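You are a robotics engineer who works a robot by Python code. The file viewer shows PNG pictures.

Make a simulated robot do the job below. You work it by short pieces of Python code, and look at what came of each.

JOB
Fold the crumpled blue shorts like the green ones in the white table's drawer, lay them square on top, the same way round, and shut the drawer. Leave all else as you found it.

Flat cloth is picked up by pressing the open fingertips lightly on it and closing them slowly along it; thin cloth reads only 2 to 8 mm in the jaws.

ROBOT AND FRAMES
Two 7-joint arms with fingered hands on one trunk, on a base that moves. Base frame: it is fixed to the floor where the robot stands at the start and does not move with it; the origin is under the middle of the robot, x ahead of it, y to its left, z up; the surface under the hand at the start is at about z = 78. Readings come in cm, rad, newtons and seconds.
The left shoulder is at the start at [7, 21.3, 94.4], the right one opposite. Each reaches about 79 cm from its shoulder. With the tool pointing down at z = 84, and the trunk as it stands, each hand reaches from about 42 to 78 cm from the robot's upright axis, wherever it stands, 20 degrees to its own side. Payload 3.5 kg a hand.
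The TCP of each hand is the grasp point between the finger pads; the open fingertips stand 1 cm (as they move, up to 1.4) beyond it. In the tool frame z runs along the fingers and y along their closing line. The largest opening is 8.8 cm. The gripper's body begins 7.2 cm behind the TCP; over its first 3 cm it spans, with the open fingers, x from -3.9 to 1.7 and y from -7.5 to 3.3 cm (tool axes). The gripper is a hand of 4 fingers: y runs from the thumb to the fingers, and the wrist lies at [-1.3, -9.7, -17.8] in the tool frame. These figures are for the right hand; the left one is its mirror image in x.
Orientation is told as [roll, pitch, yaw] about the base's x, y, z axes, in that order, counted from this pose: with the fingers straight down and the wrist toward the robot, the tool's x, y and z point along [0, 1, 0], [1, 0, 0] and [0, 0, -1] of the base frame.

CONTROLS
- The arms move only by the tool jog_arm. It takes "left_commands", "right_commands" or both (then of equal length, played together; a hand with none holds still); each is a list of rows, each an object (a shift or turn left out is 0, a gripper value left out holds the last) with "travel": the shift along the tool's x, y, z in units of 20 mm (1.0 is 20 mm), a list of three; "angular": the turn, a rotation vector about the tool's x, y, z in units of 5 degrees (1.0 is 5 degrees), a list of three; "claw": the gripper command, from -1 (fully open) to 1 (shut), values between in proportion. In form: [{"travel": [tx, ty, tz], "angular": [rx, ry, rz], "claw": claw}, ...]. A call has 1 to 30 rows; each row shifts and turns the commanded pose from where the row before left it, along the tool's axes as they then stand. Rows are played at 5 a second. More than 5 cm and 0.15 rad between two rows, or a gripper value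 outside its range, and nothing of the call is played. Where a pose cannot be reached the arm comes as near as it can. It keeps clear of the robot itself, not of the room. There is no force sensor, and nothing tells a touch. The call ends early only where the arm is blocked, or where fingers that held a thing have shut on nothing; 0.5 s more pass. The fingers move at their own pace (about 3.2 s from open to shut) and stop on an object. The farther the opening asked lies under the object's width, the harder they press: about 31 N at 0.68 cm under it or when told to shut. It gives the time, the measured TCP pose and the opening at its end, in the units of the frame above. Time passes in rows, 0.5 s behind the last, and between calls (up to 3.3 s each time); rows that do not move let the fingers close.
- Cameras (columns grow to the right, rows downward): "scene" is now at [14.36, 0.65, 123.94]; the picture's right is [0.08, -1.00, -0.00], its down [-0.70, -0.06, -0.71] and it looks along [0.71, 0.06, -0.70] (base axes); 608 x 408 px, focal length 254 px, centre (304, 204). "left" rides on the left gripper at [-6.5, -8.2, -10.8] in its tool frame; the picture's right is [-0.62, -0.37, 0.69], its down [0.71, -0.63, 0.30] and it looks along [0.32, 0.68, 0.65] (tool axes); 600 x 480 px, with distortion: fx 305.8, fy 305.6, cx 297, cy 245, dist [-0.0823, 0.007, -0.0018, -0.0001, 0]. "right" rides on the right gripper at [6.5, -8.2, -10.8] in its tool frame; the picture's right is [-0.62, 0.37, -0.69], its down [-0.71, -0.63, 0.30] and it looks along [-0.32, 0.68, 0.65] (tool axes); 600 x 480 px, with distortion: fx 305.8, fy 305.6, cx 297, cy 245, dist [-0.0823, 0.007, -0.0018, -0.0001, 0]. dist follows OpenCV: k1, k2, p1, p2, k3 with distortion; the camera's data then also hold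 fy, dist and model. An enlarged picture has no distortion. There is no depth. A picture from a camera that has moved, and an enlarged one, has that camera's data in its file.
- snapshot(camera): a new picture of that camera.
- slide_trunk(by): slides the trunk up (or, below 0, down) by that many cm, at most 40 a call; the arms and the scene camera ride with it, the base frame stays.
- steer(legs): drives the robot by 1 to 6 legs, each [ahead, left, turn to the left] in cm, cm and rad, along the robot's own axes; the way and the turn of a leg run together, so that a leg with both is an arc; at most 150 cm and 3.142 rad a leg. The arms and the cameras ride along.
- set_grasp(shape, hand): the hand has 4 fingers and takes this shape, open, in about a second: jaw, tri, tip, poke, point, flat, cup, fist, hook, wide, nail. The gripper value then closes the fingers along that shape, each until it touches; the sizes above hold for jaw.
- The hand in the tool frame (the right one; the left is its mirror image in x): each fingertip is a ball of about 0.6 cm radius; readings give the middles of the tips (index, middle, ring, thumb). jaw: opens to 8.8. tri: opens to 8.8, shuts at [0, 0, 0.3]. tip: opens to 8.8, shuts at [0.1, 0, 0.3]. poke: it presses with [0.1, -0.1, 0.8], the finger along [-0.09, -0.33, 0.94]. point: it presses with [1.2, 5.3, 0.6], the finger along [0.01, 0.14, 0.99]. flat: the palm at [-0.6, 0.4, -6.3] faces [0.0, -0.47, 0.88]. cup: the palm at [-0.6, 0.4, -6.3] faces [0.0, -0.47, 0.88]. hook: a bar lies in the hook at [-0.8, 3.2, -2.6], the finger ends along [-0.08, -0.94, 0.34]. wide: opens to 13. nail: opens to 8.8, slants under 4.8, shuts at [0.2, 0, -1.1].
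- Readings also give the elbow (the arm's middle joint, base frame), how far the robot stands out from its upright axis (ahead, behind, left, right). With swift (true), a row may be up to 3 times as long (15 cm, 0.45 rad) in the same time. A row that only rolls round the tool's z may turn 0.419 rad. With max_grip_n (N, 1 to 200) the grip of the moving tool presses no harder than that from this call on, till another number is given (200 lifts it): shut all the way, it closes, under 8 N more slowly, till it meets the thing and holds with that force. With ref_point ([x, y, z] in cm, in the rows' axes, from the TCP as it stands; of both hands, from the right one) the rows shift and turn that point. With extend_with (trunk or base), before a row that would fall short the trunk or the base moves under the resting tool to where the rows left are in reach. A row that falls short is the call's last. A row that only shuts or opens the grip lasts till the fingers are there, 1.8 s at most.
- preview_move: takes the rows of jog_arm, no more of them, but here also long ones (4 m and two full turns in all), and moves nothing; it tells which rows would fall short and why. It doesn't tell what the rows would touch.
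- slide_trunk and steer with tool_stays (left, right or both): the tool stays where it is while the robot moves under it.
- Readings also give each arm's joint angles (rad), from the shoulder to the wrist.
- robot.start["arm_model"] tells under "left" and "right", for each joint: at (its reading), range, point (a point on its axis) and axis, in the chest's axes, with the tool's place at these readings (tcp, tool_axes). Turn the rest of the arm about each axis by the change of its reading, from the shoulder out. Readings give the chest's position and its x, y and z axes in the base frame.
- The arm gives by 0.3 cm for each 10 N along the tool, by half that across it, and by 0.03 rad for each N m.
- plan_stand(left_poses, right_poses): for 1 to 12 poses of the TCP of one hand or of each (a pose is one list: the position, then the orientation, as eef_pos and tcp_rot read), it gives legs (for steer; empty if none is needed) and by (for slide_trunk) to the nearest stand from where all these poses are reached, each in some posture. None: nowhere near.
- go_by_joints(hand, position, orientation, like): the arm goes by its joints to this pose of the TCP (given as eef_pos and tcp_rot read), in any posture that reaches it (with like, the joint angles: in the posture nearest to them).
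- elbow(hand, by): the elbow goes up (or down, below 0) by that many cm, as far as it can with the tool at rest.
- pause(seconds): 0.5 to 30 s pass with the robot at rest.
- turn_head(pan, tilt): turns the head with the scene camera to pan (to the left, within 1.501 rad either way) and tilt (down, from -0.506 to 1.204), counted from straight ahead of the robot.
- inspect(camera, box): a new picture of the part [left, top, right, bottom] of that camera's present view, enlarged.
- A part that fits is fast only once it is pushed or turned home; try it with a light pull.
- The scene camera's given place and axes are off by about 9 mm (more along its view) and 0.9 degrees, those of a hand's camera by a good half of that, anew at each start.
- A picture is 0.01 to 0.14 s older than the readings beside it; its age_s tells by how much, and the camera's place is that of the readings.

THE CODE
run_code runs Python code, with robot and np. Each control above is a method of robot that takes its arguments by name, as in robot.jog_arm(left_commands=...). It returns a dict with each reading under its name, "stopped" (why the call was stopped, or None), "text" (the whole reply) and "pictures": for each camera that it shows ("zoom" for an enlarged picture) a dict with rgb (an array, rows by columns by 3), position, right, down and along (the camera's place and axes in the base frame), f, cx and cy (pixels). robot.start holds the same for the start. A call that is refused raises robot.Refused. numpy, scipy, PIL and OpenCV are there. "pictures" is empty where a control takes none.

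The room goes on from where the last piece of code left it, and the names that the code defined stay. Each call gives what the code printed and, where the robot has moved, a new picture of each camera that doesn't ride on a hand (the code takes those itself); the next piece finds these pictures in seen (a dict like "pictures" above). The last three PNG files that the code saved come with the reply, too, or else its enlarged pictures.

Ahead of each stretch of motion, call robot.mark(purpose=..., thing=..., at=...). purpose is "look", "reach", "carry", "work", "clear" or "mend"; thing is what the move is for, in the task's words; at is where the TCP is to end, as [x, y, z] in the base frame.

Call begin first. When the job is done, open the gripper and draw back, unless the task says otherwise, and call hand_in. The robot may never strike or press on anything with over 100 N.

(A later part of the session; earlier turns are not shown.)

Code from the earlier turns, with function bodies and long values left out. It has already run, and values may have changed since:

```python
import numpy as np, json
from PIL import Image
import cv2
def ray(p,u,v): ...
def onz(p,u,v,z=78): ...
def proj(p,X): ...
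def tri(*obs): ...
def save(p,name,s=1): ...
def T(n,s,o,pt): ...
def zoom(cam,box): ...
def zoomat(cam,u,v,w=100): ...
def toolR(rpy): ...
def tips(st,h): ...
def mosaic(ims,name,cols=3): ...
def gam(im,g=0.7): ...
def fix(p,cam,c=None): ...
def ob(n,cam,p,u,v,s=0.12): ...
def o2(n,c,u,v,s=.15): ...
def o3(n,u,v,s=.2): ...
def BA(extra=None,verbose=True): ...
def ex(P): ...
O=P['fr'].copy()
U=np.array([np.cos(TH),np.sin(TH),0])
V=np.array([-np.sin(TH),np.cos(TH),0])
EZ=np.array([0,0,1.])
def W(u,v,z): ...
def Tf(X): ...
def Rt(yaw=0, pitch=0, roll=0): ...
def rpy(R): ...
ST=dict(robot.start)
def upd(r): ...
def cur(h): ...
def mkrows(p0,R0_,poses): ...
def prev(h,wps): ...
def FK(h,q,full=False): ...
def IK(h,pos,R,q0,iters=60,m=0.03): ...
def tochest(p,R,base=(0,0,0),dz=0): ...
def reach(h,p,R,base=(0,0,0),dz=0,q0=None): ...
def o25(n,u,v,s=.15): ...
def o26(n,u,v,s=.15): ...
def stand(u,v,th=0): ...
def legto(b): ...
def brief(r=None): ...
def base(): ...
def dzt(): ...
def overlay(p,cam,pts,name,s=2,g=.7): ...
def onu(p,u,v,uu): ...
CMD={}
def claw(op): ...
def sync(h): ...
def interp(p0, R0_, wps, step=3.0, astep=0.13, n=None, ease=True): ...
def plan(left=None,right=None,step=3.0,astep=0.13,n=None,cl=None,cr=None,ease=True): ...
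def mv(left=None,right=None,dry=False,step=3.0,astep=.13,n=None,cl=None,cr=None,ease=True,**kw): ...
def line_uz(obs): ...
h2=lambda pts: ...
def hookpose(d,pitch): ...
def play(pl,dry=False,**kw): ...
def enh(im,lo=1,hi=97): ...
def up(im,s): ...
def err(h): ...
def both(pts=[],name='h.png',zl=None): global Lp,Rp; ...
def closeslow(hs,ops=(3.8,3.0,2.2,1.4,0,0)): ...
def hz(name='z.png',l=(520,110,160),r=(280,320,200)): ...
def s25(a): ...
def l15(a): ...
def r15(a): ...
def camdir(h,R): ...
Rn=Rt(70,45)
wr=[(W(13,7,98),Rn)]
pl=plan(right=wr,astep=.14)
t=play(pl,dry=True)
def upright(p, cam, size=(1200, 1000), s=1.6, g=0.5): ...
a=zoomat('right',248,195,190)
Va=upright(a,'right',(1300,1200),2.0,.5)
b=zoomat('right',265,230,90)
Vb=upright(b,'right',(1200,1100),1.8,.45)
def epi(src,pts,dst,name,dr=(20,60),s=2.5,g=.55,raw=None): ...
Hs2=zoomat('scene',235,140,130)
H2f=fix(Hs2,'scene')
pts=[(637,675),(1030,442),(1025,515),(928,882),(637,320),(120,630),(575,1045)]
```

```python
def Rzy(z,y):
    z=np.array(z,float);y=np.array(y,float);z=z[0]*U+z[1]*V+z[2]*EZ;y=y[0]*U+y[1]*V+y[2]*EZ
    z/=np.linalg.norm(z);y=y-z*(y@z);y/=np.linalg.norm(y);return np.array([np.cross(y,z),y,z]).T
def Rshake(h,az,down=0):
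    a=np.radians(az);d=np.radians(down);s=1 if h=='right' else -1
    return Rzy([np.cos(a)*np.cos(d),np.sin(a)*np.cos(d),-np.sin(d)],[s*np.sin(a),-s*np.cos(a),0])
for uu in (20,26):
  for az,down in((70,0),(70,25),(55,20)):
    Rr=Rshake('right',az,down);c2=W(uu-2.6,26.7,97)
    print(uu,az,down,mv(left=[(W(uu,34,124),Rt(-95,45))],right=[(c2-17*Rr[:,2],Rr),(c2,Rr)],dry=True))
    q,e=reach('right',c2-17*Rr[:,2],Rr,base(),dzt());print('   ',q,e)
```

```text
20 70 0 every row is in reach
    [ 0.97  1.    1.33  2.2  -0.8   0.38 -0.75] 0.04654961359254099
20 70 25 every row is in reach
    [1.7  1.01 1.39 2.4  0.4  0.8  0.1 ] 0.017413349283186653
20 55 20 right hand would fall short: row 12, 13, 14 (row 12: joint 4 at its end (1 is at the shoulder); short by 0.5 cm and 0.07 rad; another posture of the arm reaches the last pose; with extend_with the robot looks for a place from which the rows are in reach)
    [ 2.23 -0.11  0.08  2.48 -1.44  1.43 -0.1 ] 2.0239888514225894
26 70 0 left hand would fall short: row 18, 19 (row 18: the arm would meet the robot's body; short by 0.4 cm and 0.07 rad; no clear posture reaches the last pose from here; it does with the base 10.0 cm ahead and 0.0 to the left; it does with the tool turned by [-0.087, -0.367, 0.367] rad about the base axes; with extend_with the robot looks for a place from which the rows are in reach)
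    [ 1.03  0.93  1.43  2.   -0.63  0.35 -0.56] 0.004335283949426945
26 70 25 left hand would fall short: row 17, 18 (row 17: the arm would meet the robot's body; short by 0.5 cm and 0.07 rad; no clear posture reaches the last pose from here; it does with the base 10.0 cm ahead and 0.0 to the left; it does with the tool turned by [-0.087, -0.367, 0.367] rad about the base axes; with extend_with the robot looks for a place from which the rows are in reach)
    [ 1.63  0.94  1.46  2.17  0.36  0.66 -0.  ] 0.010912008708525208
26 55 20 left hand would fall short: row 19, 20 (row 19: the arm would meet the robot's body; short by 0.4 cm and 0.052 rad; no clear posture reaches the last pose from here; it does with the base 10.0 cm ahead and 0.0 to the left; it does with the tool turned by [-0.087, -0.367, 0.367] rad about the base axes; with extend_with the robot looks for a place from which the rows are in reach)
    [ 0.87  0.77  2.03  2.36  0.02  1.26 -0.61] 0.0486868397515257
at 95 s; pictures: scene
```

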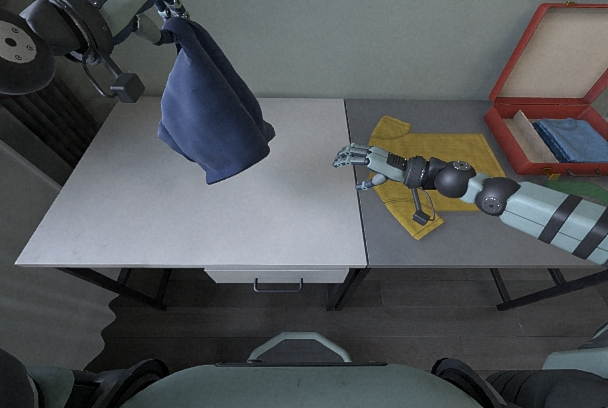

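```python
Rr=Rshake('right',70,15);c2=W(17.4,26.7,96)
pl=plan(left=[(W(20,34,124),Rt(-95,45))],right=[(c2-16*Rr[:,2],Rr)],astep=.11)
t=play(pl,dry=True);print(t)
if 'every' in t:
    robot.mark(purpose='reach',thing='a waist corner of the hanging blue shorts',at=list(c2))
    play(pl);upd(robot.pause(seconds=1.0));brief();print(np.array(ST['left_fingertips']))
    Rp=robot.snapshot(camera='right')['pictures']['right'];_=overlay(Rp,'right',[],'r.png',2,.55)
    Hs=zoomat('scene',225,110,270);_=overlay(Hs,'scene',[],'z.png',2.5,.55)
```

```text
every row is in reach
left [ 19.66  33.98 124.34] rot [  0.6 -45.1 -94.7] open 0.67 q [ 1.81  0.61  1.45  0.69 -0.95 -1.6  -0.47]
right [ 12.03  12.15 100.25] rot [ 75.   -0.1 -20.1] open 6.89 q [ 1.29  1.06  1.33  2.39 -0.38  0.75 -0.58]
base [-35.62  17.02] 0.3 chest z 114.19 t 100.6 stopped None
[[-0.38  1.03  0.26]
 [ 0.92  0.84  0.32]
 [ 2.4   0.5  -0.09]
 [-0.3  -0.39  0.14]]
at 101 s; pictures: scene, r.png, z.png
```

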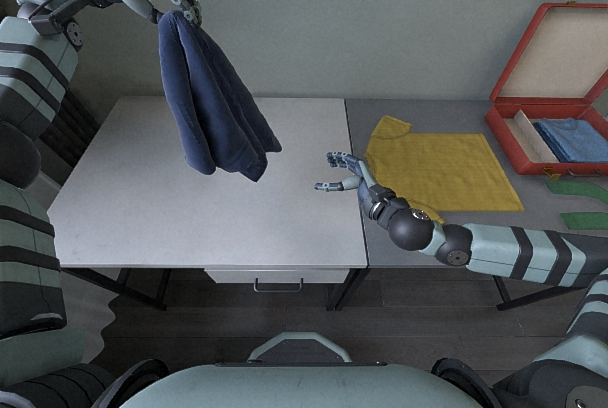

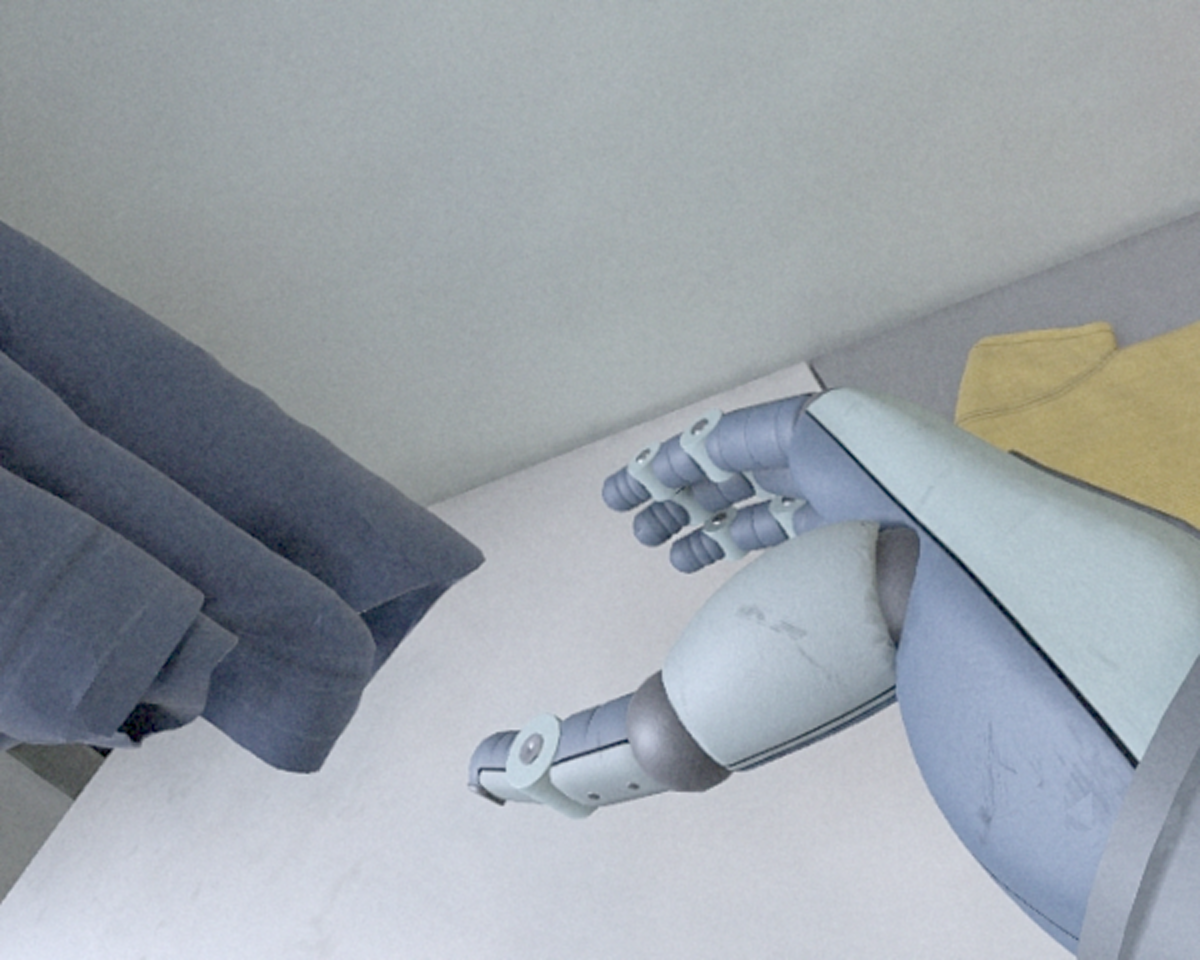

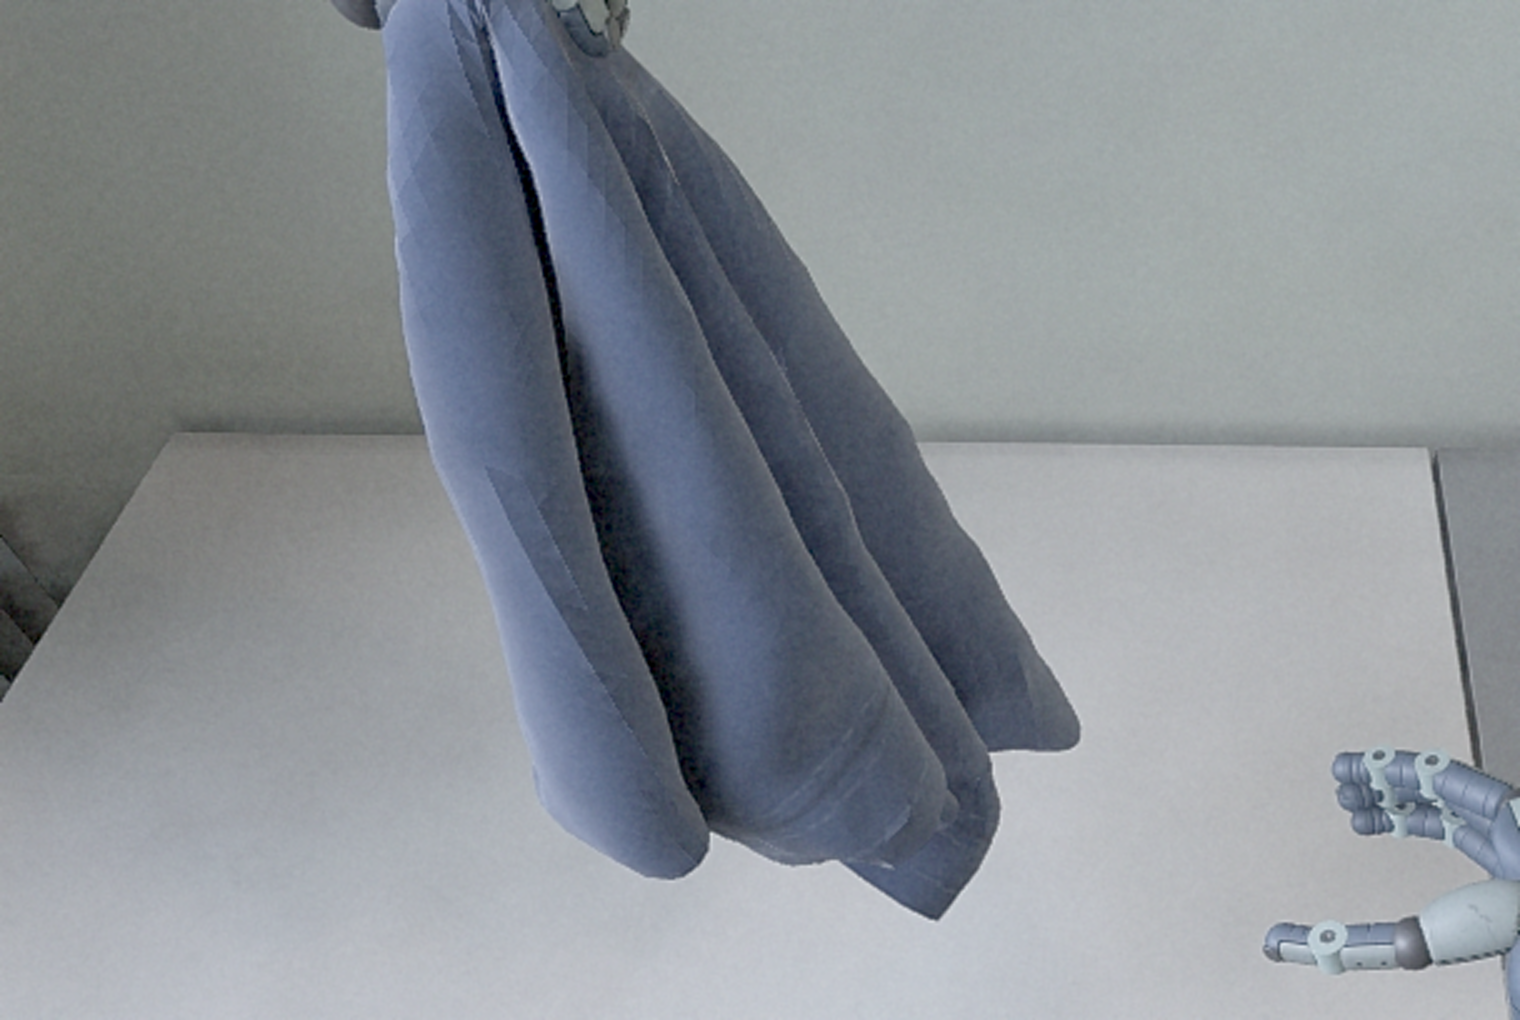

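```python
a=zoomat('right',145,335,220);Va=upright(a,'right',(1300,1100),1.6,.5);save(Va,'a.png')
Hs2=zoomat('scene',255,160,70);H2f=fix(Hs2,'scene');_=overlay(Hs2,'scene',[],'z.png',2.5,.45)
Rf=fix(Rp,'right');Hf=fix(Hs,'scene')
def r2(a): return (a[0]/2-.25,a[1]/2-.25)
for n,s_,r_ in (('C2',(938,918),(315,772)),('band',(1000,800),(374,660)),('leg',(1081,738),(484,560)),('fold',(945,790),(203,597)),('fold2',(957,810),(237,638))):
    X,e=tri((Hf,*s25(s_)),(Rf,*r2(r_)));print(n,Tf(X),np.round(e,2))
```

```text
C2 [14.33 27.68 93.82] [0.08 0.08]
band [18.97 25.37 95.36] [0.33 0.33]
leg [25.1  22.08 93.81] [0.36 0.36]
fold [ 14.68  26.   102.24] [0.82 0.82]
fold2 [ 14.78  25.94 100.53] [0.46 0.46]
at 101 s; pictures: a.png, z.png
```

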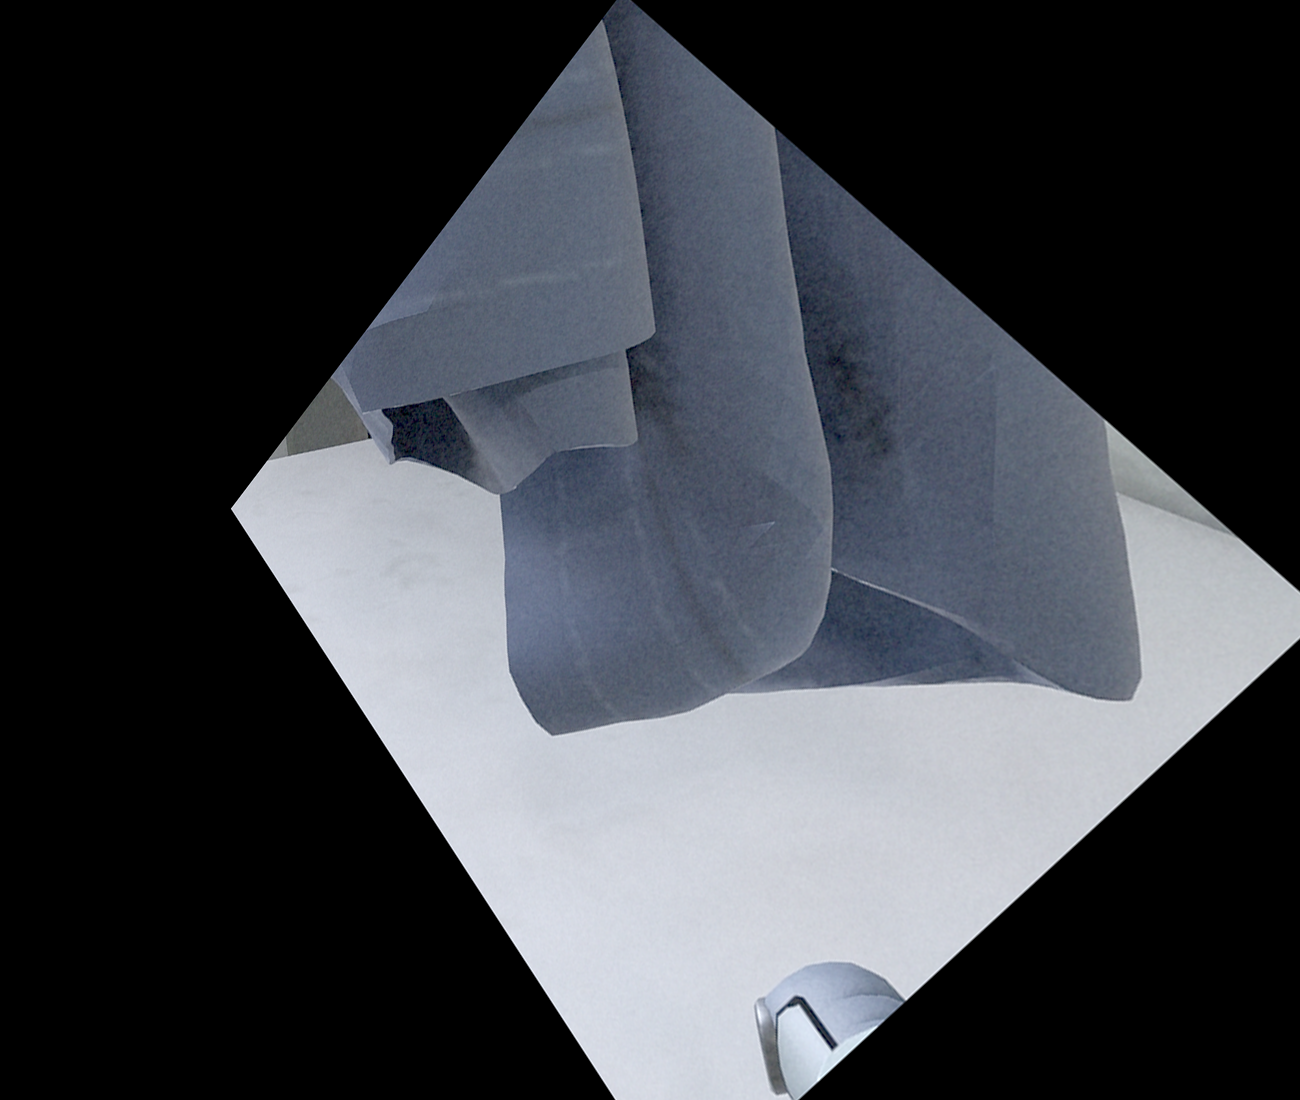

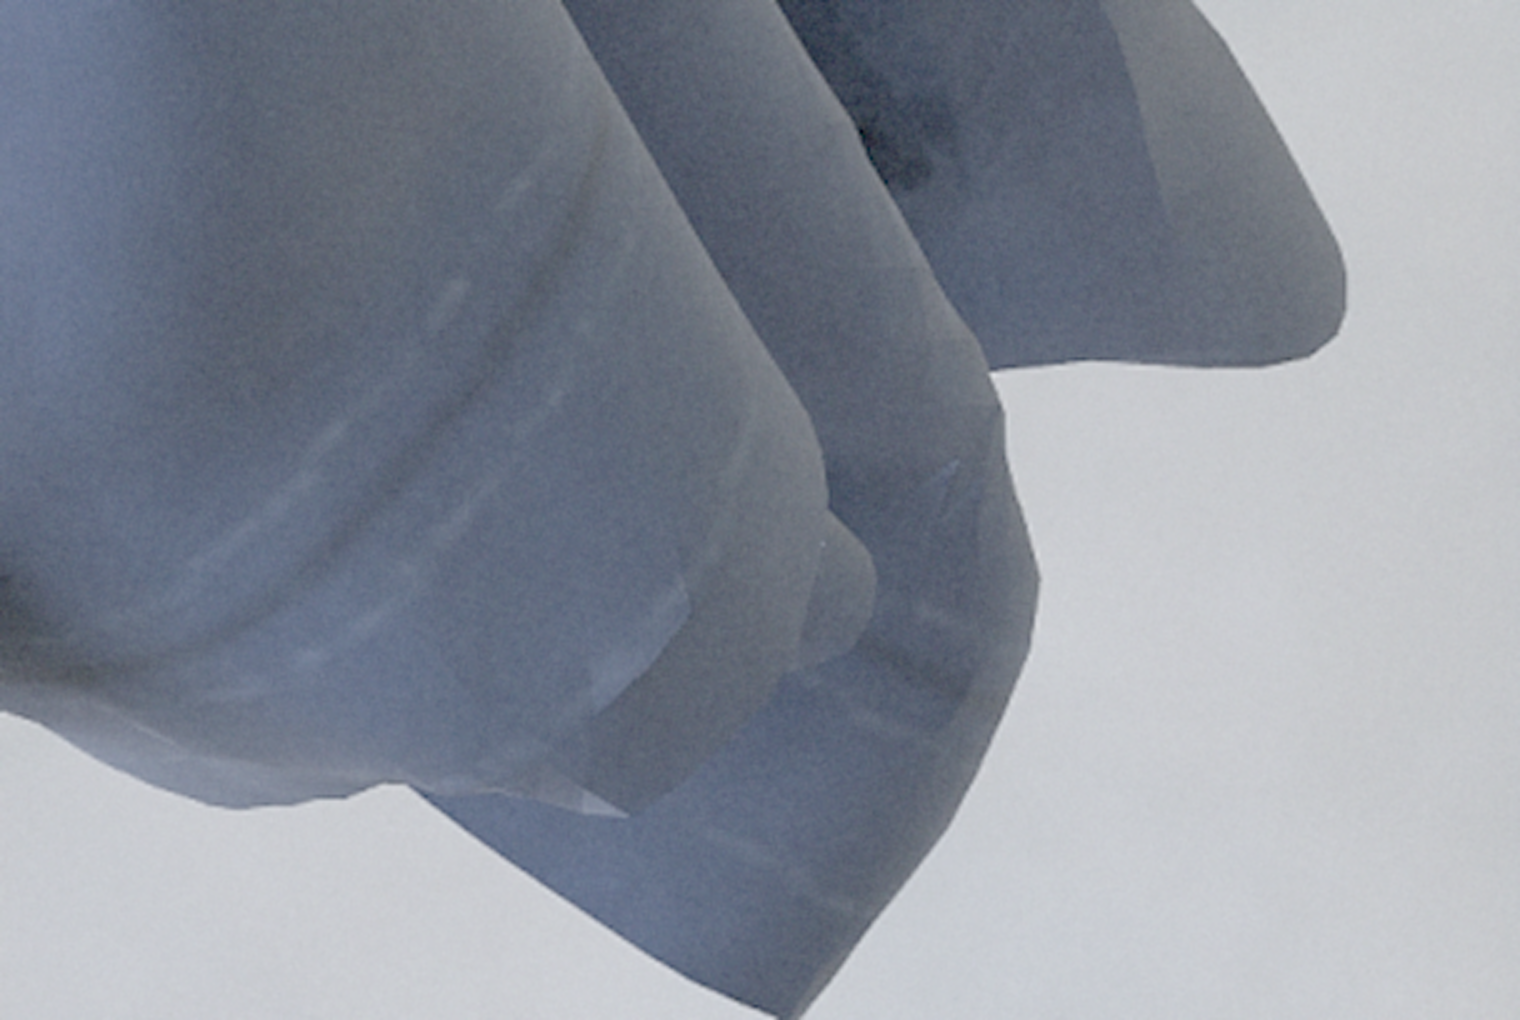

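```python
def dens(pts,n=200):
    pts=np.array(pts,float);s=np.r_[0,np.cumsum(np.linalg.norm(np.diff(pts,axis=0),axis=1))];t=np.linspace(0,s[-1],n)
    return np.c_[np.interp(t,s,pts[:,0]),np.interp(t,s,pts[:,1])]
def match(pa,ptsa,pb,curveb):
    out=[];cb=dens(curveb)
    for a in ptsa:
        best=min((tri((pa,*a),(pb,*b)) for b in cb),key=lambda r:r[1][0]);out.append(best[0]);print('   ',a,Tf(best[0]),round(best[1][0],2))
    return out
S25=lambda l:[s25(a) for a in l]
print('edge');E=match(H2f,S25([(790,1020),(690,980),(550,885),(415,793)]),Va,[(552,735),(512,672),(505,580),(500,495)])
print('stitch');E2=match(H2f,S25([(850,912),(790,875),(700,835)]),Va,[(612,712),(575,640),(563,548),(560,490)])
print('groove');E3=match(H2f,S25([(960,705),(880,660)]),Va,[(745,680),(690,600),(650,500),(635,400)])
print('side');E4=match(H2f,S25([(865,925),(945,828),(1030,645),(1040,578),(1002,410)]),Va,[(552,735),(690,708),(808,648),(830,570),(832,480),(805,350)])
print(Tf(tri((H2f,*s25((958,460))),(Va,775,523))[0]),tri((H2f,*s25((958,460))),(Va,775,523))[1])
print('upper',Tf(tri((H2f,*s25((630,815))),(Va,365,412))[0]),tri((H2f,*s25((630,815))),(Va,365,412))[1])
```

```text
edge
    (315.7, 407.7) [13.04 27.4  95.14] 0.0
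    (275.7, 391.7) [13.13 28.36 95.69] 0.0
    (219.7, 353.7) [13.88 29.8  96.3 ] 0.0
    (165.7, 316.9) [14.62 31.18 96.87] 0.0
stitch
    (339.7, 364.5) [14.21 26.83 95.49] 0.0
    (315.7, 349.7) [14.01 27.32 96.34] 0.0
    (279.7, 333.7) [14.57 28.32 96.3 ] 0.0
groove
    (383.7, 281.7) [16.14 25.71 96.57] 0.0
    (351.7, 263.7) [15.9  26.41 97.55] 0.0
side
    (345.7, 369.7) [14.92 26.89 94.37] 0.01
    (377.7, 330.9) [16.02 26.08 94.71] 0.01
    (411.7, 257.7) [17.76 25.2  95.69] 0.0
    (415.7, 230.89999999999998) [18.24 25.06 96.24] 0.0
    (400.5, 163.7) [18.77 25.29 98.26] 0.0
[17.69 25.65 98.55] [np.float64(0.07001115098833897), np.float64(0.07001115098832279)]
upper [ 10.23  27.64 101.77] [np.float64(0.06059500684973005), np.float64(0.060595006849725894)]
at 101 s; pictures: none, as the robot has not moved
```

```python
z0=ST['left_eef_pos'][2]
upd(robot.slide_trunk(by=13));sync('left');sync('right');dzz=ST['left_eef_pos'][2]-z0;print(dzz)
Rg=Rzy([0.34,0.94,0.05],[-0.33,0.07,0.94]);gR=W(15.7,28.6,95.3+dzz)
pl=plan(right=[(gR-8*Rg[:,2],Rg)],astep=.14,cr=claw(4.2))
t=play(pl,dry=True);print(t);print(mv(right=[(gR-8*Rg[:,2],Rg),(gR,Rg)],dry=True))
if 'every' in t:
    play(pl);brief()
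    Rp=robot.snapshot(camera='right')['pictures']['right']
    pts=[W(13.04,27.4,95.14+dzz),W(14.62,31.18,96.87+dzz),W(17.76,25.2,95.69+dzz),gR]
    _=overlay(Rp,'right',pts,'r.png',2,.55)
    Hs=zoomat('scene',270,165,130);_=overlay(Hs,'scene',pts,'z.png',2.5,.55)
```

```text
12.840000000000003
every row is in reach
every row is in reach
left [ 19.68  34.08 137.26] rot [  0.6 -45.1 -94.7] open 0.67 q [ 1.81  0.61  1.44  0.7  -0.96 -1.59 -0.47]
right [ 12.94  21.08 107.88] rot [-98.7 -70.6 168.3] open 4.18 q [ 0.87  0.4   1.42  1.17 -1.2  -0.87 -1.88]
base [-35.62  17.02] 0.3 chest z 127.33 t 108.4 stopped None
at 108 s; pictures: scene, r.png, z.png
```

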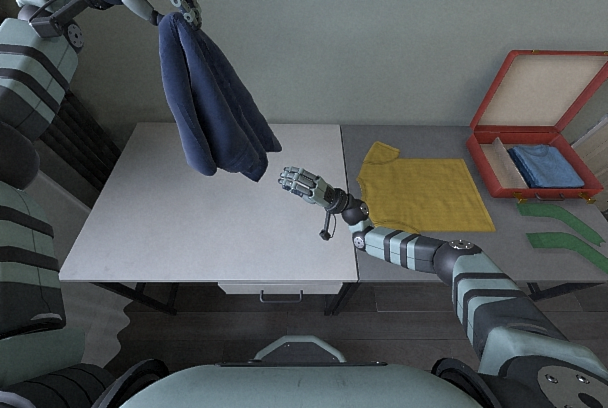

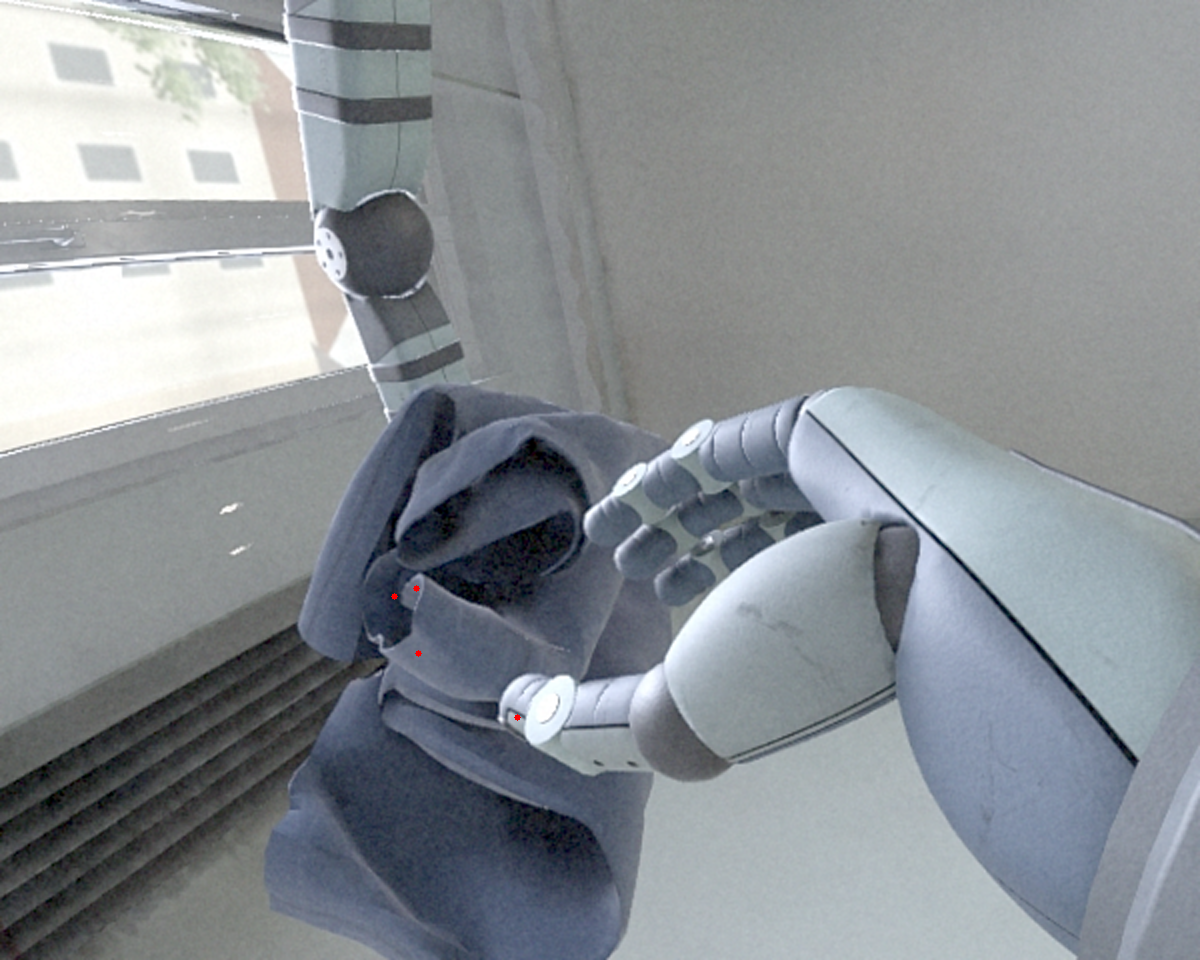

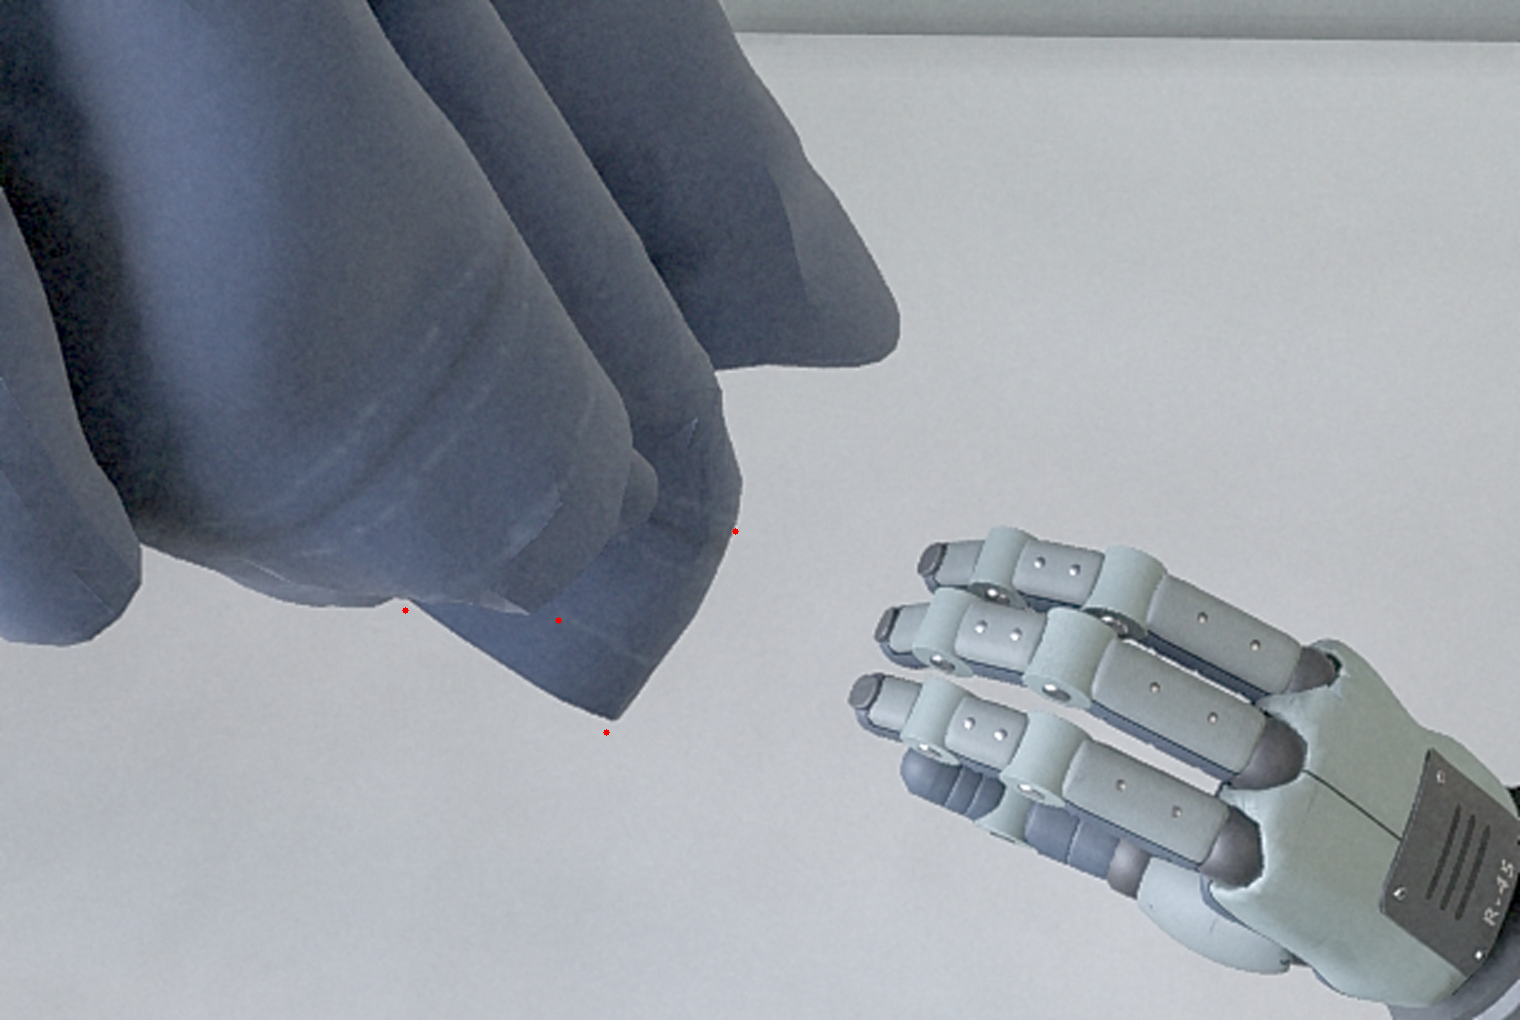

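```python
X,e=tri((fix(Hs,'scene'),*s25((617,720))),(fix(Rp,'right'),*r2((424,573))));print(Tf(X),e)
gR=gR+0.5*(X-W(13.04,27.4,95.14+dzz))+0.3*Rg[:,2]
mv(right=[(gR,Rg)],step=1.6);print(err('right'))
Rp=robot.snapshot(camera='right')['pictures']['right']
a=zoomat('right',270,310,240);_=overlay(a,'right',[],'r.png',2,.5)
Hs=zoomat('scene',265,165,100);_=overlay(Hs,'scene',[],'z.png',2,.55)
```

```text
[ 12.83  27.2  108.43] [np.float64(0.1613383319424978), np.float64(0.16133833194249309)]
[ 0.01 -0.03  0.14]
at 112 s; pictures: scene, r.png, z.png
```

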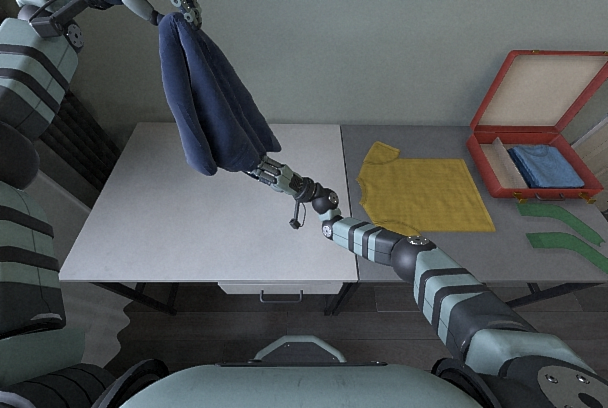

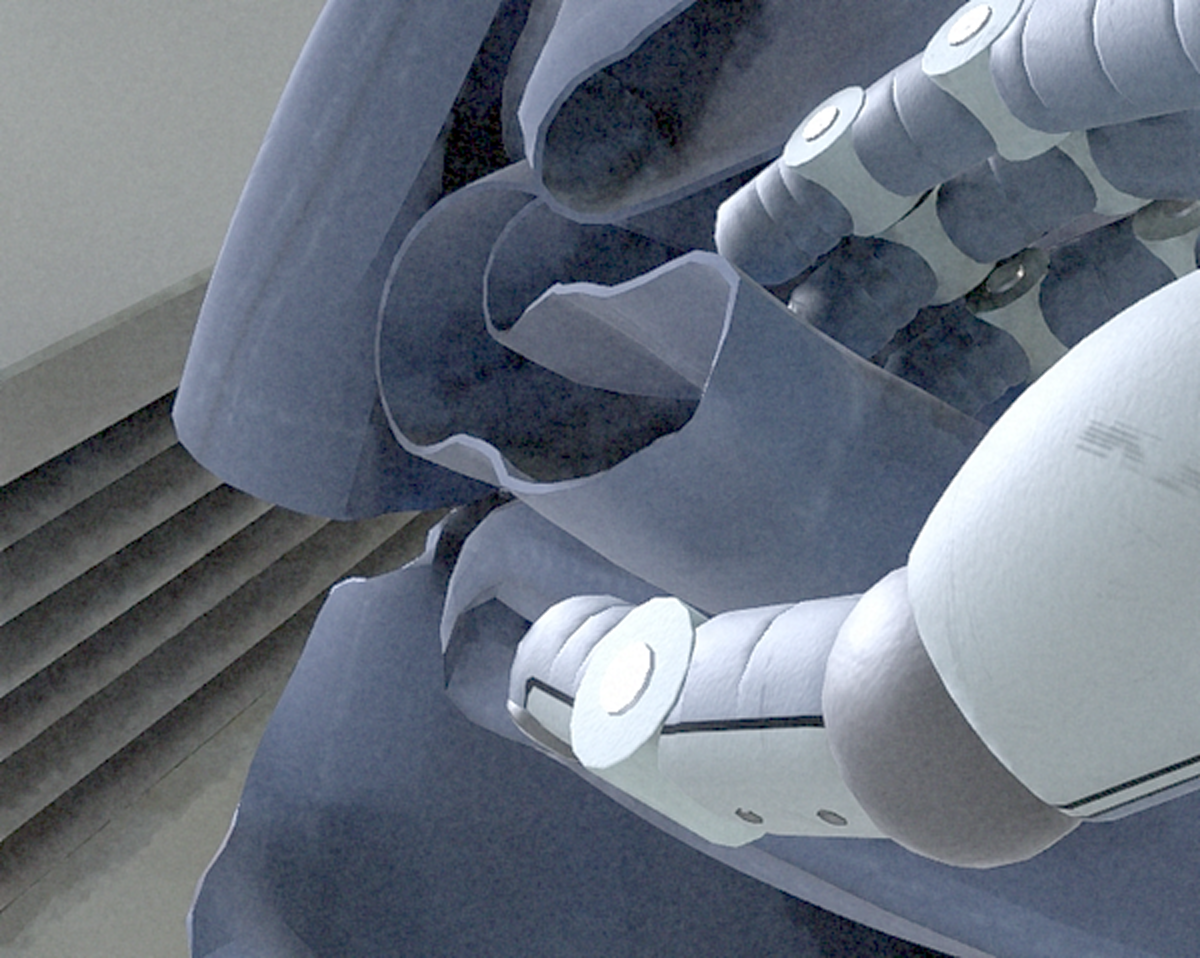

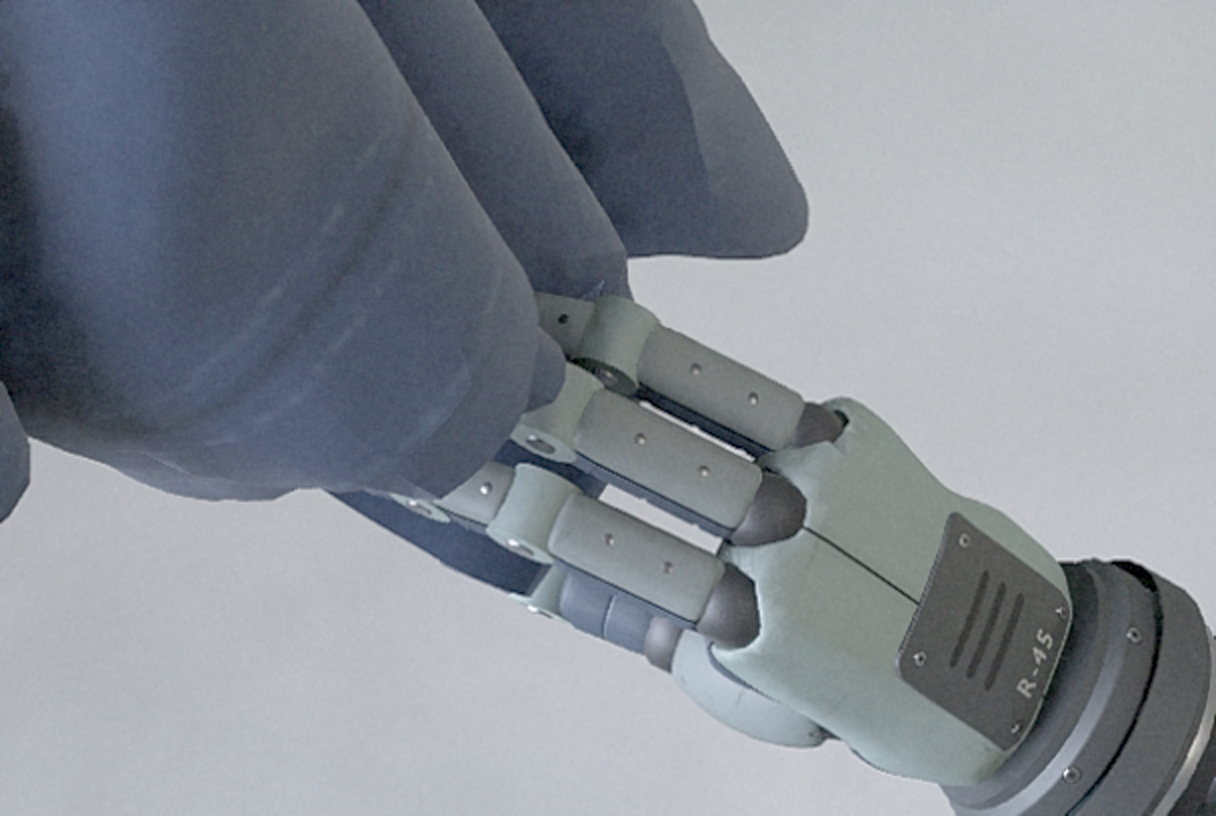

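```python
p0,R0_=CMD['right']
play({'right':[(p0,R0_,claw(2.2)),(p0,R0_,1),(p0,R0_,1),(p0,R0_,1)]},max_grip_n=14);print(ST['right_opening'],np.array(ST['right_fingertips']))
upd(robot.pause(seconds=0.6));print(ST['right_opening'],np.array(ST['right_fingertips']))
a=zoomat('right',270,310,240);_=overlay(a,'right',[],'r.png',2,.5)
```

```text
0.92 [[ 0.51  0.8   0.33]
 [-0.95  0.92  0.21]
 [-2.43  0.64  0.02]
 [-0.02 -0.48  0.05]]
0.76 [[ 0.49  0.88  0.31]
 [-0.87  0.84  0.25]
 [-2.26  0.57  0.07]
 [ 0.01 -0.4  -0.02]]
at 116 s; pictures: scene, r.png
```

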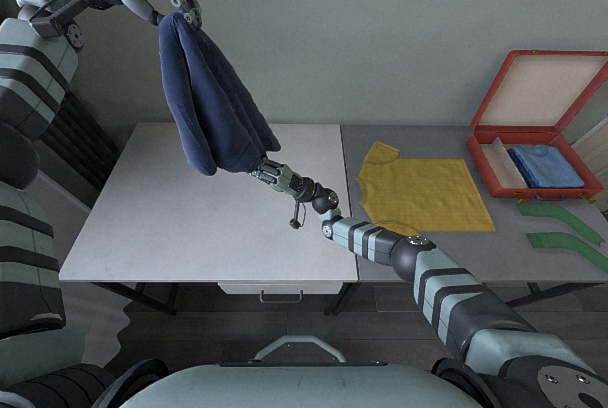

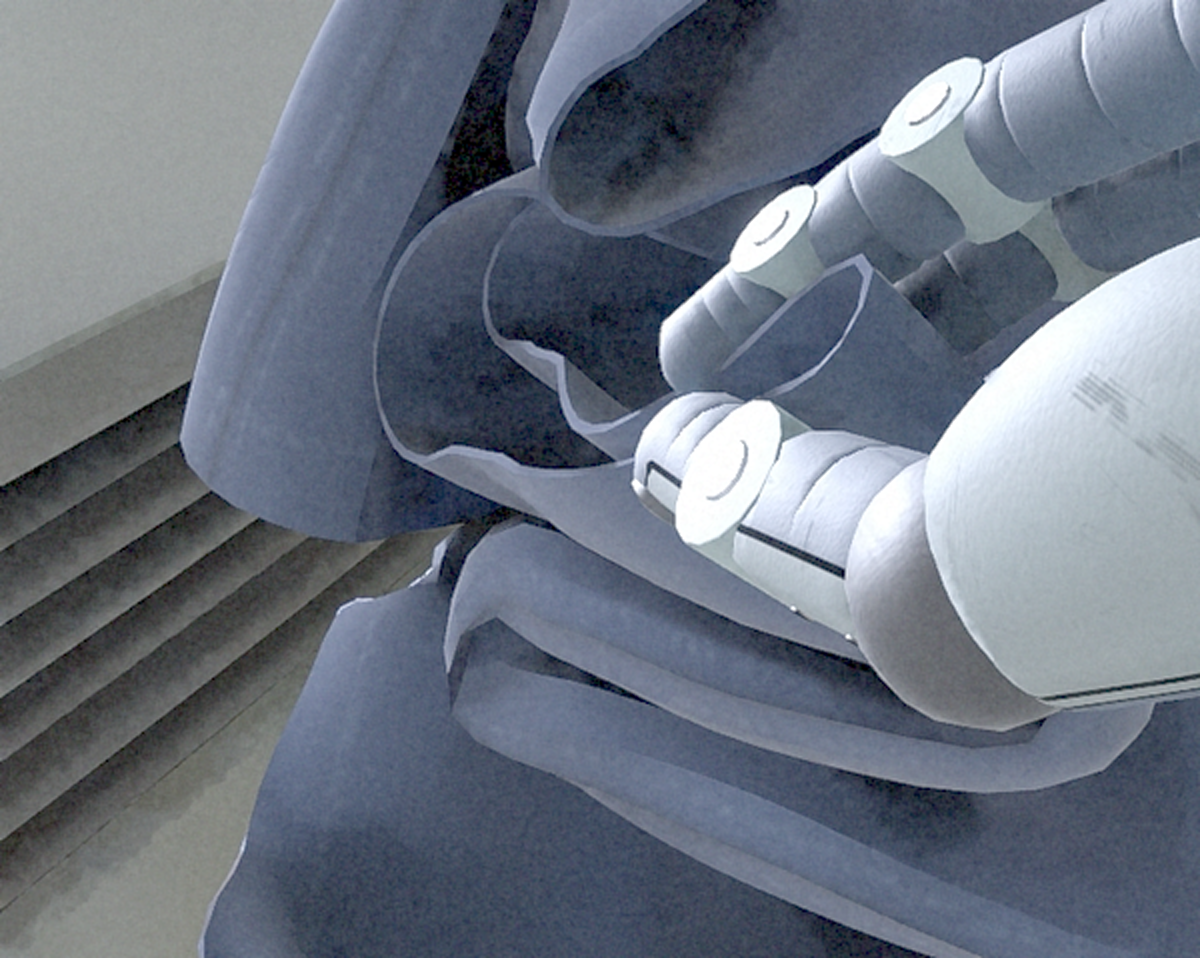

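```python
brief()
p0,R0_=CMD['right']
g2=p0-1.4*R0_[:,0]+0.3*R0_[:,2]
robot.mark(purpose='mend',thing='a waist corner of the blue shorts (deeper grip)',at=list(g2))
play({'right':[(p0,R0_,claw(3.0)),(p0+(g2-p0)*.5,R0_,claw(3.0)),(g2,R0_,claw(3.0))]})
a=zoomat('right',270,310,240);i1=overlay(a,'right',[],None,1.5,.5)
play({'right':[(g2,R0_,1),(g2,R0_,1),(g2,R0_,1)]},max_grip_n=14);print(ST['right_opening'],np.array(ST['right_fingertips']))
a=zoomat('right',270,310,240);i2=overlay(a,'right',[],None,1.5,.5);mosaic([i1,i2],'r.png',2)
```

```text
left [ 19.68  34.12 137.24] rot [  0.6 -45.1 -94.8] open 0.65 q [ 1.81  0.61  1.44  0.71 -0.96 -1.59 -0.47]
right [ 15.69  28.76 108.55] rot [-98.6 -70.6 168.4] open 0.76 q [ 0.87  0.13  1.51  0.88 -1.11 -0.9  -1.87]
base [-35.62  17.02] 0.3 chest z 127.34 t 115.0 stopped None
0.0 [[ 0.61  0.46  0.4 ]
 [-1.24  0.29  0.51]
 [-2.35  0.01  0.1 ]
 [-0.02 -0.58  0.42]]
at 121 s; pictures: scene, r.png
```

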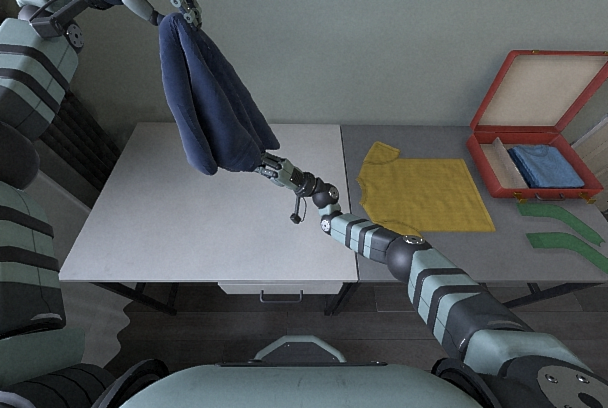

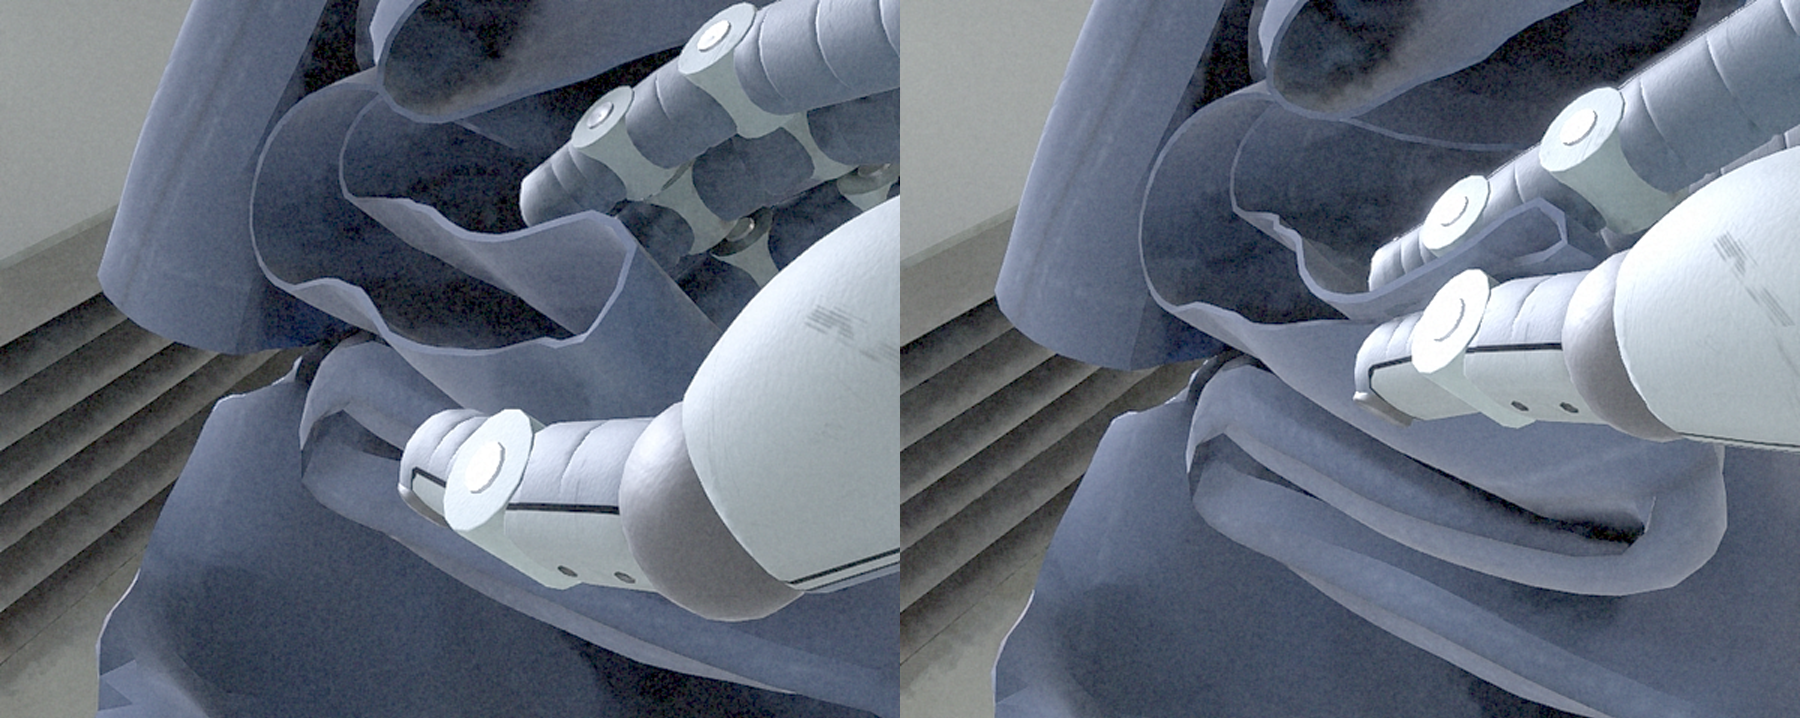

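```python
robot.mark(purpose='work',thing='the blue shorts (hang them from the waist corner)',at=list(W(14,16,136)))
p0,R0_=CMD['right']
R1_=Rzy([0.3,0.94,-0.1],[0.2,0,0.98])
mv(right=[(W(14.5,21,112),R1_)],step=2.0);brief();print(np.array(ST['right_fingertips']))
Rp=robot.snapshot(camera='right')['pictures']['right'];_=overlay(Rp,'right',[],'r.png',2,.55)
Hs=zoomat('scene',250,120,250);_=overlay(Hs,'scene',[],'z.png',2,.55)
```

```text
left [ 19.7   33.99 137.26] rot [  0.6 -45.1 -94.8] open 0.63 q [ 1.81  0.61  1.44  0.7  -0.96 -1.59 -0.47]
right [ 14.35  20.97 112.14] rot [ 62.2 -77.3   9.3] open 0.0 q [ 1.01  0.6   1.36  1.63 -0.95 -0.38 -1.7 ]
base [-35.62  17.02] 0.3 chest z 127.23 t 122.9 stopped None
[[ 0.58  0.37  0.38]
 [-1.24  0.29  0.51]
 [-2.25  0.09  0.11]
 [-0.02 -0.57  0.4 ]]
at 125 s; pictures: scene, r.png, z.png
```

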